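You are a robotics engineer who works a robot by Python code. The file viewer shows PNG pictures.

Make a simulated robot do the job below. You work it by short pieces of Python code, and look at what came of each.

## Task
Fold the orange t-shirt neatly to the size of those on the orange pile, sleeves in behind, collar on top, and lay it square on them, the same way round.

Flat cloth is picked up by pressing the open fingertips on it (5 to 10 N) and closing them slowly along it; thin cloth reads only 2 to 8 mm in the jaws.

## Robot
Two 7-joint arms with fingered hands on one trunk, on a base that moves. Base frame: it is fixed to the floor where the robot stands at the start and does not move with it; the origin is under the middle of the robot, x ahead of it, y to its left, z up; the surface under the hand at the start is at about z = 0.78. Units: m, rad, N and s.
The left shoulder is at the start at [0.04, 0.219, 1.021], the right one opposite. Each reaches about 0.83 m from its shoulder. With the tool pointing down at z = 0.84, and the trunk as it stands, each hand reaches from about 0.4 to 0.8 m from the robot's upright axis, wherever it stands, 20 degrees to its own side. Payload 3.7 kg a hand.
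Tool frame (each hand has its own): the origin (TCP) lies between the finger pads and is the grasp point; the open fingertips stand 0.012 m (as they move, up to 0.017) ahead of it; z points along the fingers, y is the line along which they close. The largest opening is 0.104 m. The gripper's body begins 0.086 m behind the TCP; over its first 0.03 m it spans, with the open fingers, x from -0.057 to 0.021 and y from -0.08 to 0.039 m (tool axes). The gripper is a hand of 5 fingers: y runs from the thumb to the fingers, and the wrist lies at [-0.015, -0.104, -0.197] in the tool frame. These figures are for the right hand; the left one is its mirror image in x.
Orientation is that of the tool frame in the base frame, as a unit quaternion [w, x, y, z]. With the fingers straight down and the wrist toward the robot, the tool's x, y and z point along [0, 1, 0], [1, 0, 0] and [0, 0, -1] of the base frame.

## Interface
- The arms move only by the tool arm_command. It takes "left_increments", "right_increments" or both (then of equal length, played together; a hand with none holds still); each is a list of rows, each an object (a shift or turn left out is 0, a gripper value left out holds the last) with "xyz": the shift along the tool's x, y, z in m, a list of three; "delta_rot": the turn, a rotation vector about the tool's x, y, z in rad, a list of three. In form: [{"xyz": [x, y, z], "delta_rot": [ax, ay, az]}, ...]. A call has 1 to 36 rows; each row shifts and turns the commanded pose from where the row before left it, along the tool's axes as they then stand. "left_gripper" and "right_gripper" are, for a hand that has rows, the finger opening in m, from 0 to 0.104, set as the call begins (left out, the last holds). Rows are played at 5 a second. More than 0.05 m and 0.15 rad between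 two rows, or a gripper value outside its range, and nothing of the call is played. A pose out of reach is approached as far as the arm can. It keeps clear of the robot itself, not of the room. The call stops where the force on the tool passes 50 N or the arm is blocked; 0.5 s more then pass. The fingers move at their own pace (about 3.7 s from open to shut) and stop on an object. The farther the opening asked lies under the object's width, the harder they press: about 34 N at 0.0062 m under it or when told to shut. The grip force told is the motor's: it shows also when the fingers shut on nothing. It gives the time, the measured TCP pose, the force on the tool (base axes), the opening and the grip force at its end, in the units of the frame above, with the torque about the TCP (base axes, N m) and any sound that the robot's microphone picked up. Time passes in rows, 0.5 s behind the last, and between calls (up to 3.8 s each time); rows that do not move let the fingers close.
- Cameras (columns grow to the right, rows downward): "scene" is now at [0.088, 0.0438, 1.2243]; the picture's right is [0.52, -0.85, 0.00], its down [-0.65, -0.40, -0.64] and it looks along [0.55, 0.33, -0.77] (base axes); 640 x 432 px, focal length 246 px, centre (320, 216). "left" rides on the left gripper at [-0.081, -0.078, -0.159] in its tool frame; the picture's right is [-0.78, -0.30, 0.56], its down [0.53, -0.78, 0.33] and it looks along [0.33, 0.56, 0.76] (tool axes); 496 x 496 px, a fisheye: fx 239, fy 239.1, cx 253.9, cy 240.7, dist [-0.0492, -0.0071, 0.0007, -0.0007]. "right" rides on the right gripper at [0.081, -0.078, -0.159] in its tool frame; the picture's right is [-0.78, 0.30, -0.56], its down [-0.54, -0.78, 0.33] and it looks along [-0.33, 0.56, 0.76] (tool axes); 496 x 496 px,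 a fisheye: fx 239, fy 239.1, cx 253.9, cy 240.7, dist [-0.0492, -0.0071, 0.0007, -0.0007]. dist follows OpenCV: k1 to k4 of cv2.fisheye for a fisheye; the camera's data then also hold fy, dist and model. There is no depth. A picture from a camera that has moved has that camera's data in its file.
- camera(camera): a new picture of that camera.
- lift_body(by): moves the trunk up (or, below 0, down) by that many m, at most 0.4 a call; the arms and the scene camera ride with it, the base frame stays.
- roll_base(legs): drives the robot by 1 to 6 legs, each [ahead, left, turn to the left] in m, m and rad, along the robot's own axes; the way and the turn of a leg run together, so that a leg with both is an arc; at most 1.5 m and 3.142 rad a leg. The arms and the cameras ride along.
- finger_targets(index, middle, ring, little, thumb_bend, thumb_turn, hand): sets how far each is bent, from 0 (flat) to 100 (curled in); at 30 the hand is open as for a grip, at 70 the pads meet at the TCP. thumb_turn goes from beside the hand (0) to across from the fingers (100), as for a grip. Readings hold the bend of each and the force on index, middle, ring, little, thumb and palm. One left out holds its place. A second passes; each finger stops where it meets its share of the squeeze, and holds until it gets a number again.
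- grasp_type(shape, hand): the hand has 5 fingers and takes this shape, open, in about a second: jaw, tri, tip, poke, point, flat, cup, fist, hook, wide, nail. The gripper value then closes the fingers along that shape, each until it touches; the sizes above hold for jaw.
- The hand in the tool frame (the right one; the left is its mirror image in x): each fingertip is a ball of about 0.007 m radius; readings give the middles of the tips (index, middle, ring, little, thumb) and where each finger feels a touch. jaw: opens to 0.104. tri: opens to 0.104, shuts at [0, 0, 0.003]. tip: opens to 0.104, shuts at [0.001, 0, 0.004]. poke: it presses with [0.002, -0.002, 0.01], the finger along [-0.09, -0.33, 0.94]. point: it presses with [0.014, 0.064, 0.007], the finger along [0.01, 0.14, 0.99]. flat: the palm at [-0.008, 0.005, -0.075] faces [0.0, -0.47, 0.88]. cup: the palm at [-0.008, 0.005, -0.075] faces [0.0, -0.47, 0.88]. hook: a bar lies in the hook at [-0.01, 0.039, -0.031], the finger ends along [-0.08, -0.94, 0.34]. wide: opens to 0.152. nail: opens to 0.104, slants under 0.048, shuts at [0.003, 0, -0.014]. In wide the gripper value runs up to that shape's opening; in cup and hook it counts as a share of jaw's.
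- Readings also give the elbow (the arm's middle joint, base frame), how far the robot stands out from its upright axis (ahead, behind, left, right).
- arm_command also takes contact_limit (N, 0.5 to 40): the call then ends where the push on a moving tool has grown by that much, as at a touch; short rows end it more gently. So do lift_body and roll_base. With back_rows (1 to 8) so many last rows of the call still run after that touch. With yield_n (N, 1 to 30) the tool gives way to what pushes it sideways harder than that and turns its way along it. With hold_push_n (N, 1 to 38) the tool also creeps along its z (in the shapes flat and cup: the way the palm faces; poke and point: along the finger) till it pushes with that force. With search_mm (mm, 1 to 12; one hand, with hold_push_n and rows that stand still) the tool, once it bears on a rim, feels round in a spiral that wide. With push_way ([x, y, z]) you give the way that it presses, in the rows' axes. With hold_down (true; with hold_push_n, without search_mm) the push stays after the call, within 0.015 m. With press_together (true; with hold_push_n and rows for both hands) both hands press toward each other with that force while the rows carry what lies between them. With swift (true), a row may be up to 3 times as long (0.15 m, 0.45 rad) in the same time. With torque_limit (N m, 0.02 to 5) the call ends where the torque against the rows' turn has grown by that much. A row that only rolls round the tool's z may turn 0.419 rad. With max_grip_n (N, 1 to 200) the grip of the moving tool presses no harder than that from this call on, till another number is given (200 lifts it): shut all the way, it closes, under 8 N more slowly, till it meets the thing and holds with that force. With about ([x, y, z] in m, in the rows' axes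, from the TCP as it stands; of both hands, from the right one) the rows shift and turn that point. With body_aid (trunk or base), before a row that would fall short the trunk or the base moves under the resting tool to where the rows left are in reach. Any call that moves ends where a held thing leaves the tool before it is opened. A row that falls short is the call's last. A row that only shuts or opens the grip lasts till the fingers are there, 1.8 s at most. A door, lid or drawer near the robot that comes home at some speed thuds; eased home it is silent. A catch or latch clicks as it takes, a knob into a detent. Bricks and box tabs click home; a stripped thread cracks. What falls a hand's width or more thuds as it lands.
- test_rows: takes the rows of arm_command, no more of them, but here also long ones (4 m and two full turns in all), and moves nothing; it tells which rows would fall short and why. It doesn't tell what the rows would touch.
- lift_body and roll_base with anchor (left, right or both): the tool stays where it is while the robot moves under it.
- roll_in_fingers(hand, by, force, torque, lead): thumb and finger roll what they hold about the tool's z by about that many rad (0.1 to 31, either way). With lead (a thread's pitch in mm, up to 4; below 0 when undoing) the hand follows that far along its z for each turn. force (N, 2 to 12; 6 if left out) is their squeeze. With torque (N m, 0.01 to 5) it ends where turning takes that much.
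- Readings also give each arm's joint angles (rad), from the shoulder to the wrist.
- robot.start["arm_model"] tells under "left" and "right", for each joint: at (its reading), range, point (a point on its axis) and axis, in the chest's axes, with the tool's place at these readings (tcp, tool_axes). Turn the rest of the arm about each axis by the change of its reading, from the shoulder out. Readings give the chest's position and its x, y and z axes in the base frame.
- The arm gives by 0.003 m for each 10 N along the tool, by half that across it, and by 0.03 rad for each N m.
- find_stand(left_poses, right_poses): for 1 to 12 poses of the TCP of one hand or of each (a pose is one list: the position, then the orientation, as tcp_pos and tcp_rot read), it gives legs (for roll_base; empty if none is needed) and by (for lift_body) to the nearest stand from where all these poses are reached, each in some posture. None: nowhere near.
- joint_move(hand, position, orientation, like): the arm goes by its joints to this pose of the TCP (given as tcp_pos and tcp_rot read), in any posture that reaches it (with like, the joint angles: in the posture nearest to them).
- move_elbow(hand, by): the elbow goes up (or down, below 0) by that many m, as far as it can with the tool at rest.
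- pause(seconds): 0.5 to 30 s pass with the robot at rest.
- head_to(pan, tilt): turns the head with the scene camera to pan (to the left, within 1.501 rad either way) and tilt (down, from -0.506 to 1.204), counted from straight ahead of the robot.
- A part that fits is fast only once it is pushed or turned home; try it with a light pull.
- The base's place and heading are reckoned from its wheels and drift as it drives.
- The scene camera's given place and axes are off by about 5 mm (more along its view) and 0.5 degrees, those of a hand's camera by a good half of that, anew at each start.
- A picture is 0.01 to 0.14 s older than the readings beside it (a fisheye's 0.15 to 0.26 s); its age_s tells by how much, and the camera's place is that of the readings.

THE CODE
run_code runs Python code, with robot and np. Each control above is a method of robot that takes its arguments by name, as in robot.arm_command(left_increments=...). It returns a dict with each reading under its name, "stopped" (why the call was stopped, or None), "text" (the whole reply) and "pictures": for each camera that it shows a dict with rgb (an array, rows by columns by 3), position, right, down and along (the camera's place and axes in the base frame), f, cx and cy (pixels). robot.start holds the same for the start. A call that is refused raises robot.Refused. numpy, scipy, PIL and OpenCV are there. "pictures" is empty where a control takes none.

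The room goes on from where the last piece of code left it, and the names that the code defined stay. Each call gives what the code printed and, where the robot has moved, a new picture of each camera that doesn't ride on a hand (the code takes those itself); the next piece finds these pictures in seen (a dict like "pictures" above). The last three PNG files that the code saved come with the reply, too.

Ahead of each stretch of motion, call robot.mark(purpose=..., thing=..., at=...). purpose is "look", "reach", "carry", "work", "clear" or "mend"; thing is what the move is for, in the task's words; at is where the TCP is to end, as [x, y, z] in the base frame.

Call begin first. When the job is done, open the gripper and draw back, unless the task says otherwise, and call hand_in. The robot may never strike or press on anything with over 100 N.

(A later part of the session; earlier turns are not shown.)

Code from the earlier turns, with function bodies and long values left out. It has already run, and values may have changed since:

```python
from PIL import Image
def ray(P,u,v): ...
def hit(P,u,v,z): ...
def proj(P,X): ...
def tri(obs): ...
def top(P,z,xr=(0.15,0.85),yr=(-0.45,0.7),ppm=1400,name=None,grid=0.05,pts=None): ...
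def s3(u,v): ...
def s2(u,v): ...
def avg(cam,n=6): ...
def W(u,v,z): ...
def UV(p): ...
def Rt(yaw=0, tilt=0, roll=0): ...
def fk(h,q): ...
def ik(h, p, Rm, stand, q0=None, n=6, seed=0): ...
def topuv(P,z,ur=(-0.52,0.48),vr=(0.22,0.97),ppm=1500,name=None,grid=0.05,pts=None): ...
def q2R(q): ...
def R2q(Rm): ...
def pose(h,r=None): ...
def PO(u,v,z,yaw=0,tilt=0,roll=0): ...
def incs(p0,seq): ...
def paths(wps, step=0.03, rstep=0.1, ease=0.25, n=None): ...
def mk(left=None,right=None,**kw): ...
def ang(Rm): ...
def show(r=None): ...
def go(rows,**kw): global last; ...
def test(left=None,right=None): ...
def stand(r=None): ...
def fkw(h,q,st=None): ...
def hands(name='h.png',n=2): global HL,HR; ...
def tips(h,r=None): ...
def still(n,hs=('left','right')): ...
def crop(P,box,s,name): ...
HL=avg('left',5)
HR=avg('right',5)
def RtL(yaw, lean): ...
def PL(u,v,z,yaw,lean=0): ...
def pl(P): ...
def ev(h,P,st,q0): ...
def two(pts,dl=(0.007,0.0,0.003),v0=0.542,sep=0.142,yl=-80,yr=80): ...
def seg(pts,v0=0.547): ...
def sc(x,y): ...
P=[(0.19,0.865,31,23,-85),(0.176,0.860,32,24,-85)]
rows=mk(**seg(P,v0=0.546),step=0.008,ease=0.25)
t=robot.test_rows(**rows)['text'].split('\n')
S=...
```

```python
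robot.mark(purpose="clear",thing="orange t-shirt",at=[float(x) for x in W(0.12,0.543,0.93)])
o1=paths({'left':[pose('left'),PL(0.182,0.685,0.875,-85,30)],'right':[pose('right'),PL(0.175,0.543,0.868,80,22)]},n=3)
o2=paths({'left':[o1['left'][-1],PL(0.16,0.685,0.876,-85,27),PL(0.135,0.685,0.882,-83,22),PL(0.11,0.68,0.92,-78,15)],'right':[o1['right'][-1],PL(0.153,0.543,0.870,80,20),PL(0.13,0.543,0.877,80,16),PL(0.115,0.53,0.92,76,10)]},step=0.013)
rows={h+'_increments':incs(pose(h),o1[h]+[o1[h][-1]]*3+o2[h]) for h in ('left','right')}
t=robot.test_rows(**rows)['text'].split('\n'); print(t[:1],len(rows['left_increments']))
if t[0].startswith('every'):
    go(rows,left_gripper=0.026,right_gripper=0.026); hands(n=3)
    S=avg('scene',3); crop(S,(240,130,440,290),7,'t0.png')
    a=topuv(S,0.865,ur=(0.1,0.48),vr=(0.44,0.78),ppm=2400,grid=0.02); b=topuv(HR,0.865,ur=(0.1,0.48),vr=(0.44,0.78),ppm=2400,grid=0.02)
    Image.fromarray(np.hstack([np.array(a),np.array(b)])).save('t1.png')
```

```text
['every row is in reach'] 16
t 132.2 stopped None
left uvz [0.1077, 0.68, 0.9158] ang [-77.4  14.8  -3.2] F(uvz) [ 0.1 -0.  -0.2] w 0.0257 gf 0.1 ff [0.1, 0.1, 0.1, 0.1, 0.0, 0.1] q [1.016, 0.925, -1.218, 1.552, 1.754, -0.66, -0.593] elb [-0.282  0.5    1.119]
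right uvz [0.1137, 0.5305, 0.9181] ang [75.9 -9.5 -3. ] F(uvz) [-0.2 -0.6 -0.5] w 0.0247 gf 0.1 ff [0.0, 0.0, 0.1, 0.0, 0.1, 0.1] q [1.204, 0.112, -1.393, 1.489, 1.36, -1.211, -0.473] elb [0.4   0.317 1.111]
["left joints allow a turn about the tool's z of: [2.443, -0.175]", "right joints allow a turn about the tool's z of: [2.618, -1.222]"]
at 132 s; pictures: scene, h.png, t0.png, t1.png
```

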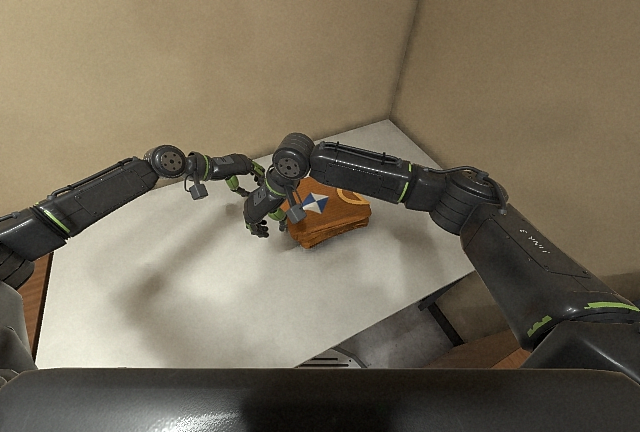

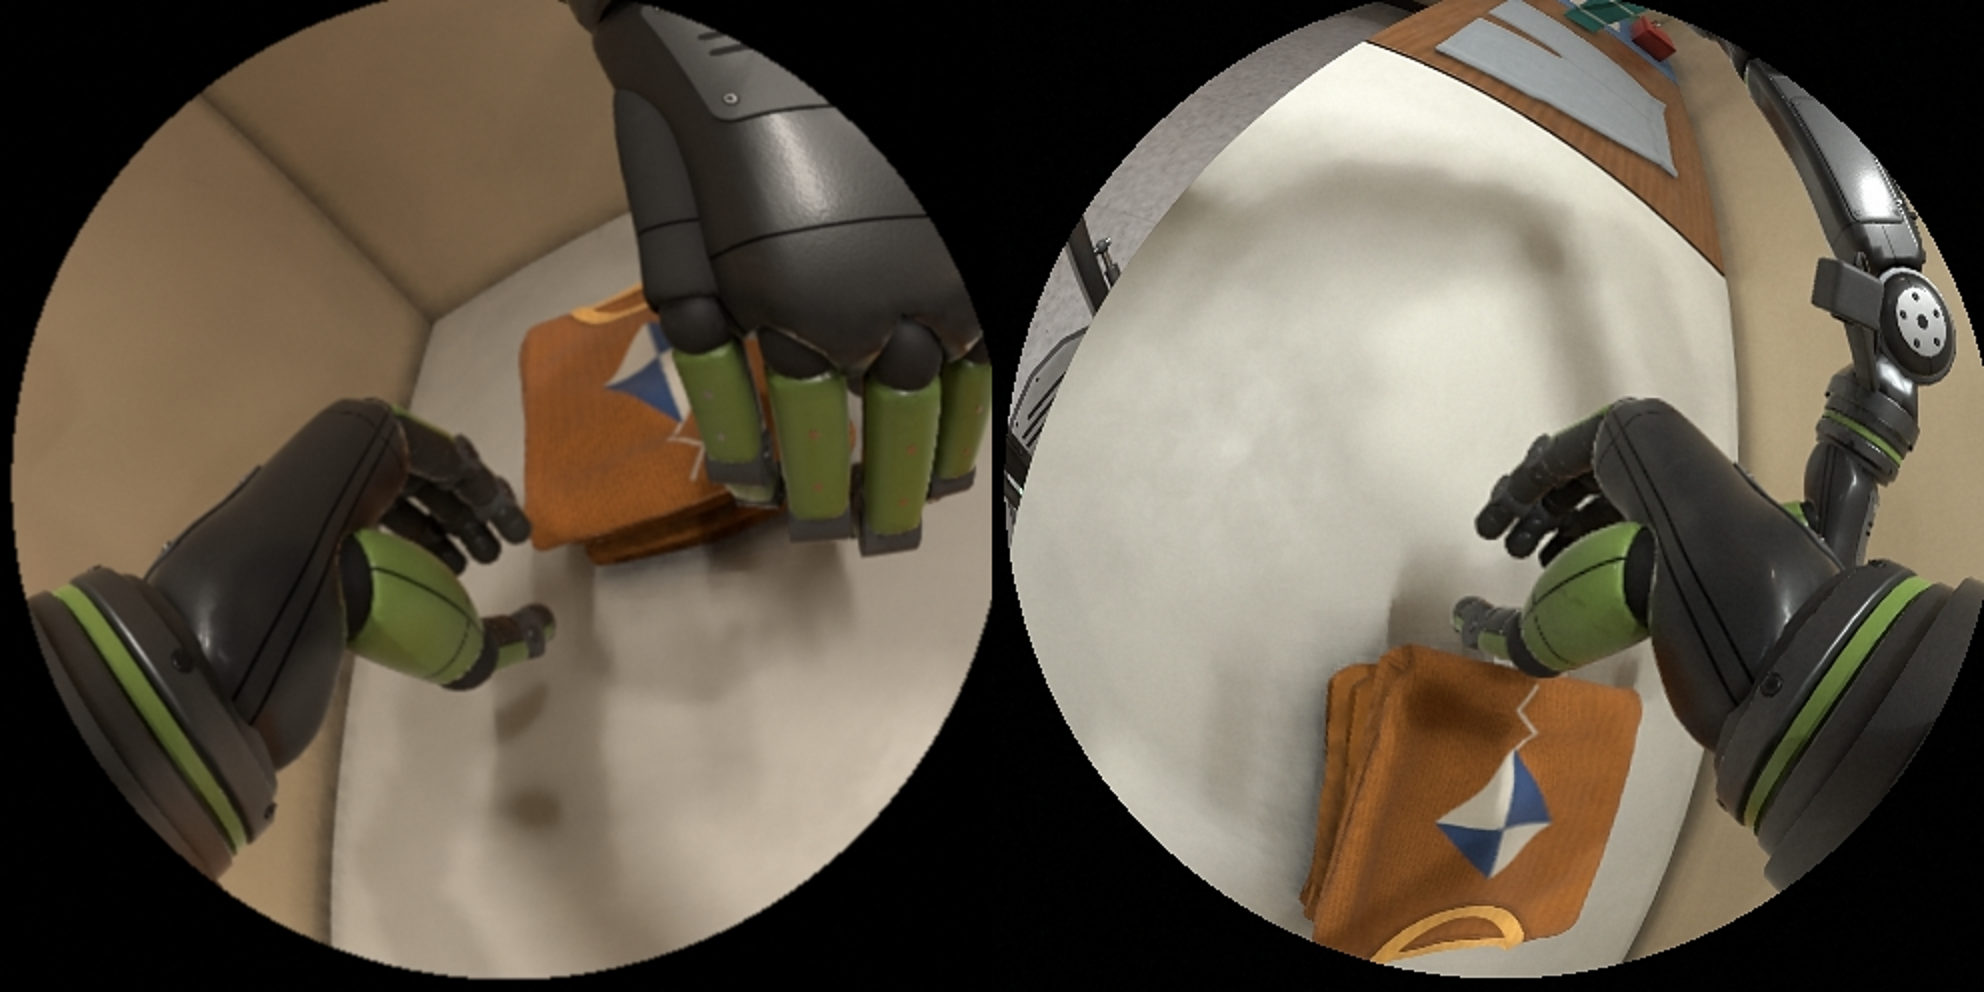

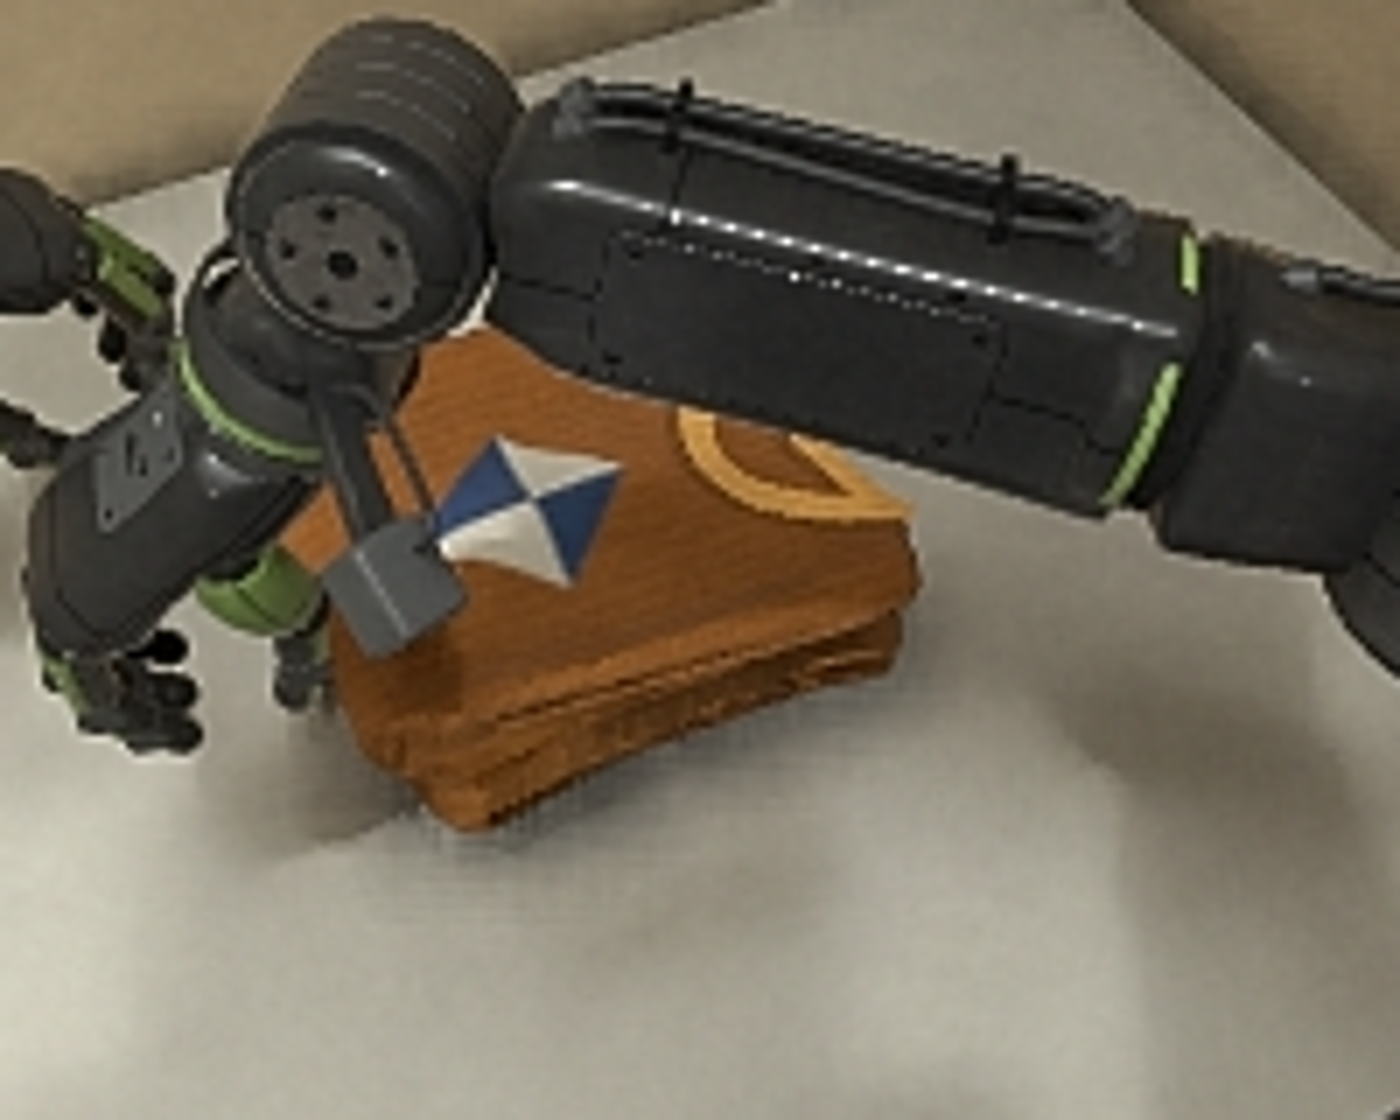

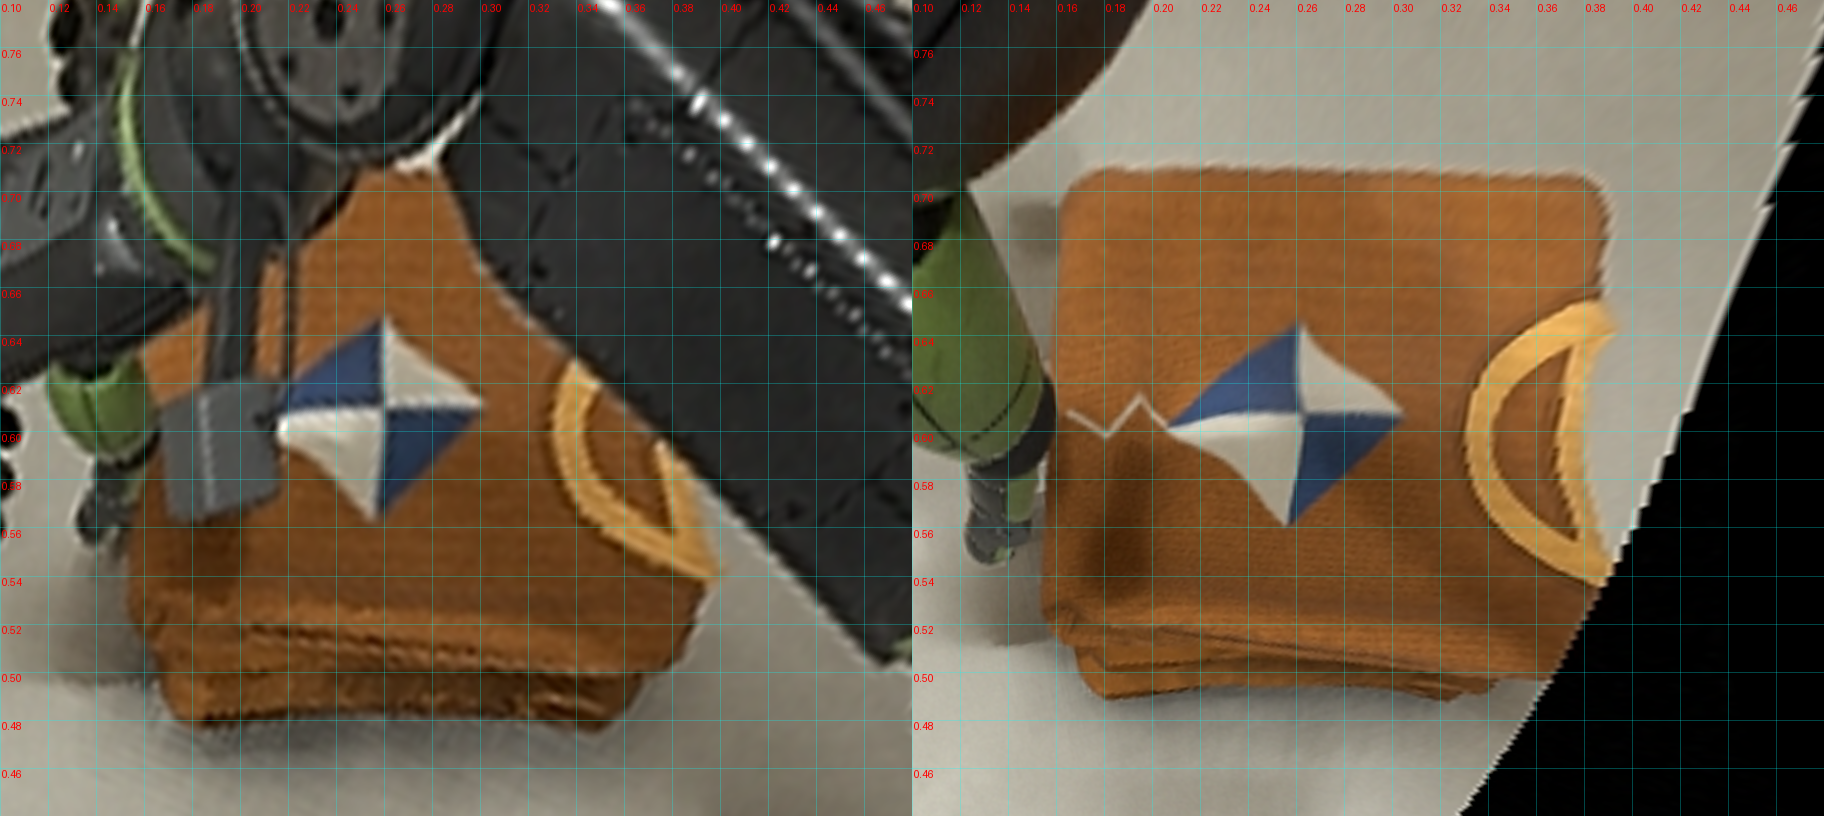

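```python
robot.mark(purpose="clear",thing="orange t-shirt",at=[float(x) for x in W(0.40,0.35,1.02)])
rows=mk(left=[PL(0.05,0.65,0.97,-65,8),PL(-0.02,0.60,1.02,-50,0)],right=[PL(0.18,0.44,0.985,50,4),PL(0.40,0.35,1.02,0,0)],step=0.035,rstep=0.11)
t=robot.test_rows(**rows)['text'].split('\n'); print(t[:1],len(rows['left_increments']))
if t[0].startswith('every'):
    go(rows,left_gripper=0.104,right_gripper=0.104); hands(n=4)
    SF=avg('scene',6); crop(SF,(260,150,400,270),10,'t0.png')
    a=topuv(SF,0.865,ur=(0.1,0.48),vr=(0.44,0.78),ppm=2400,grid=0.02); b=topuv(S if False else SF,0.835,ur=(0.1,0.48),vr=(0.44,0.78),ppm=2400,grid=0.02)
    Image.fromarray(np.hstack([np.array(a),np.array(b)])).save('t1.png')
```

```text
['every row is in reach'] 17
t 136.7 stopped None
left uvz [-0.0191, 0.6, 1.0213] ang [-49.9  -0.4   0.3] F(uvz) [ 0.2 -0.1 -0.1] w 0.0967 gf 0.1 ff [0.0, 0.0, 0.1, 0.1, 0.1, 0.1] q [1.229, 1.361, -1.196, 2.222, 1.26, -1.063, 0.468] elb [-0.382  0.439  1.199]
right uvz [0.3995, 0.3503, 1.0208] ang [ 0.1 -0.3  0. ] F(uvz) [-0.1 -0.4 -0.2] w 0.0978 gf 0.1 ff [0.0, 0.0, 0.0, 0.0, 0.0, 0.0] q [1.065, 1.34, -1.03, 2.447, 1.138, -1.176, 0.698] elb [0.572 0.001 1.187]
["left joints allow a turn about the tool's z of: [3.491, -2.269]", "right joints allow a turn about the tool's z of: [0.175, -3.84]"]
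at 140 s; pictures: scene, h.png, t0.png, t1.png
```

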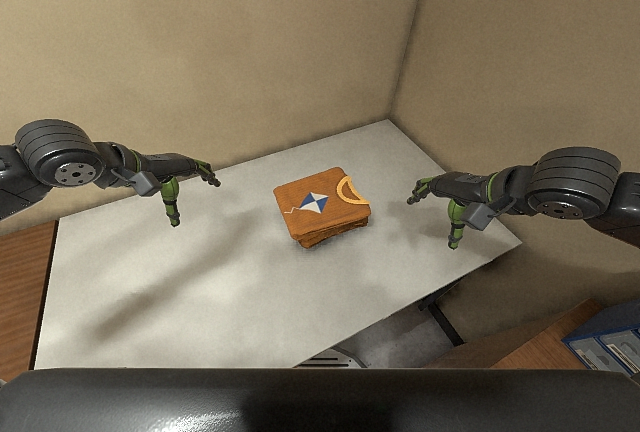

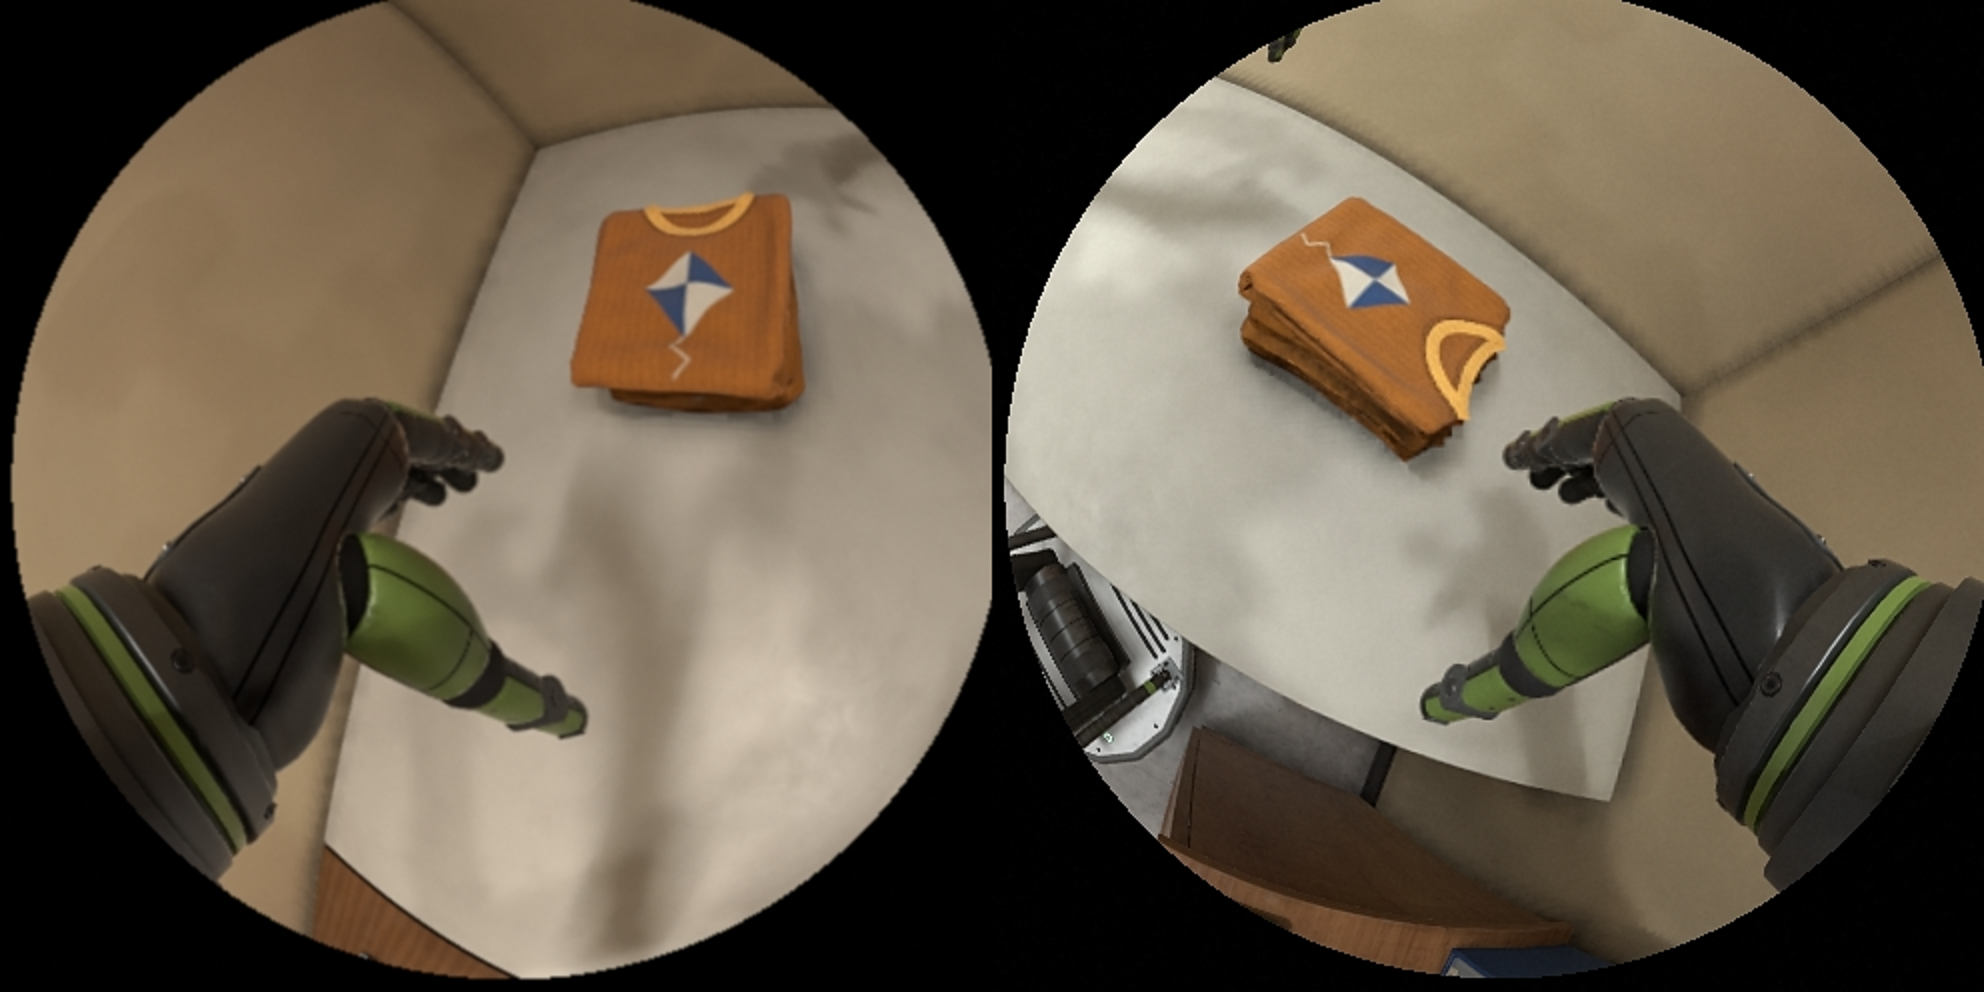

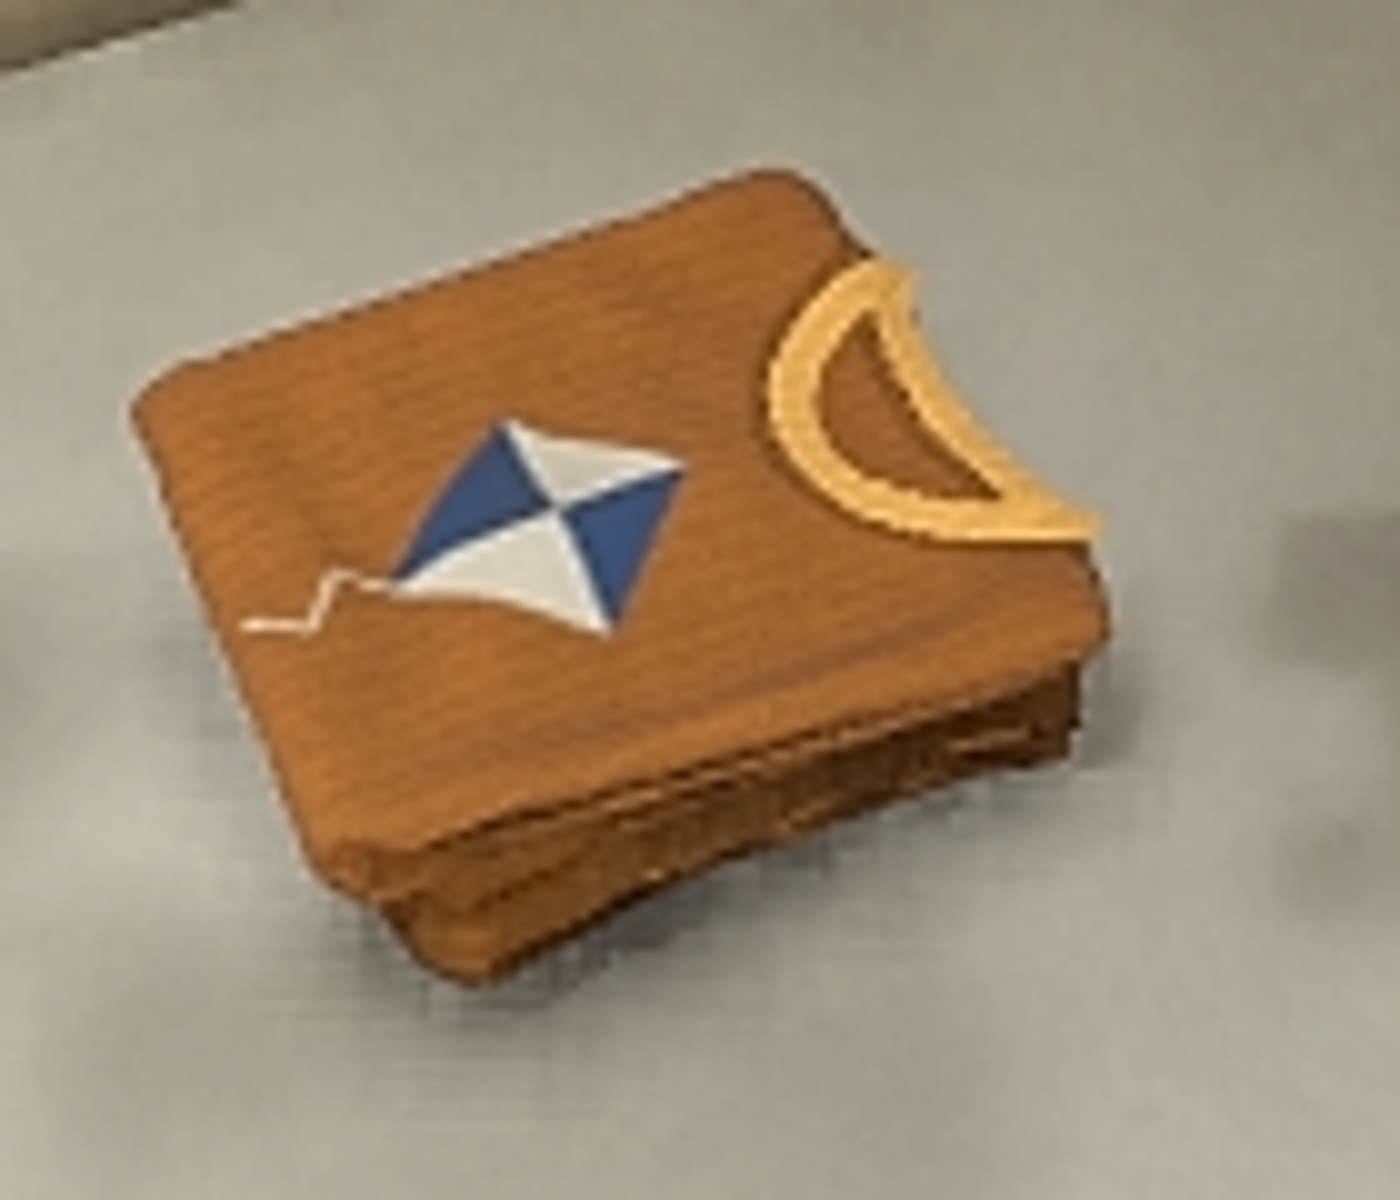

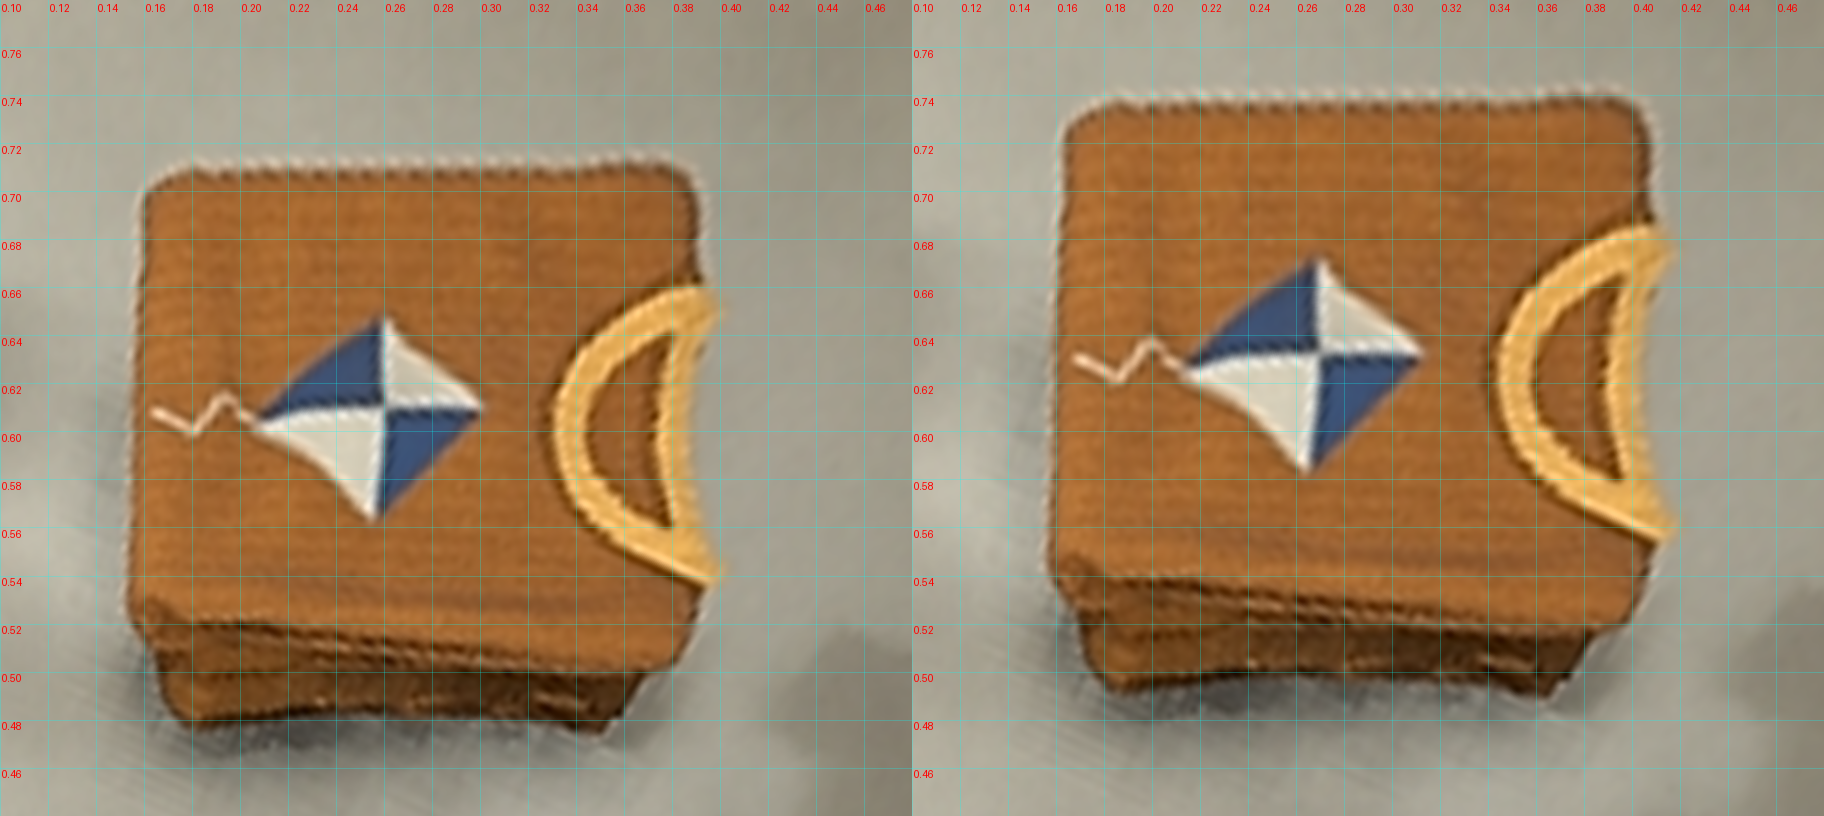

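```python
def sc(x,y): return (260+(x+.5)/10-.5,150+(y+.5)/10-.5)
for nm,(a,b,c) in {'kite':((556,507),(687,287),(1375,281)),'collar tip near':((1100,525),(752,194),(1467,419)),'collar tip far':((912,275),(648,207),(1505,346)),'fold far':((132,405),(573,383),(1353,198)),'fold near':((320,870),(795,385),(1240,280)),'shoulder far':((790,172),(606,214),(1508,305)),'shoulder near':((1108,635),(787,196),(1432,432))}.items():
    X,e=tri([(SF,*sc(*a)),(HL,*s2(*b)),(HR,*s2(c[0]-992,c[1]))]); print(nm,UV(X),e)
```

```text
kite [0.261 0.613 0.861] [0.001 0.003 0.002]
collar tip near [0.408 0.547 0.851] [0.001 0.003 0.003]
collar tip far [0.415 0.675 0.839] [0.003 0.001 0.003]
fold far [0.163 0.715 0.852] [0.003 0.003 0.005]
fold near [0.158 0.519 0.865] [0.007 0.009 0.007]
shoulder far [0.391 0.718 0.856] [0.003 0.002 0.002]
shoulder near [0.383 0.504 0.864] [0.001 0.001 0.001]
at 140 s; pictures: none, as the robot has not moved
```

Request:
hand_in()

```text
Handed in.
```

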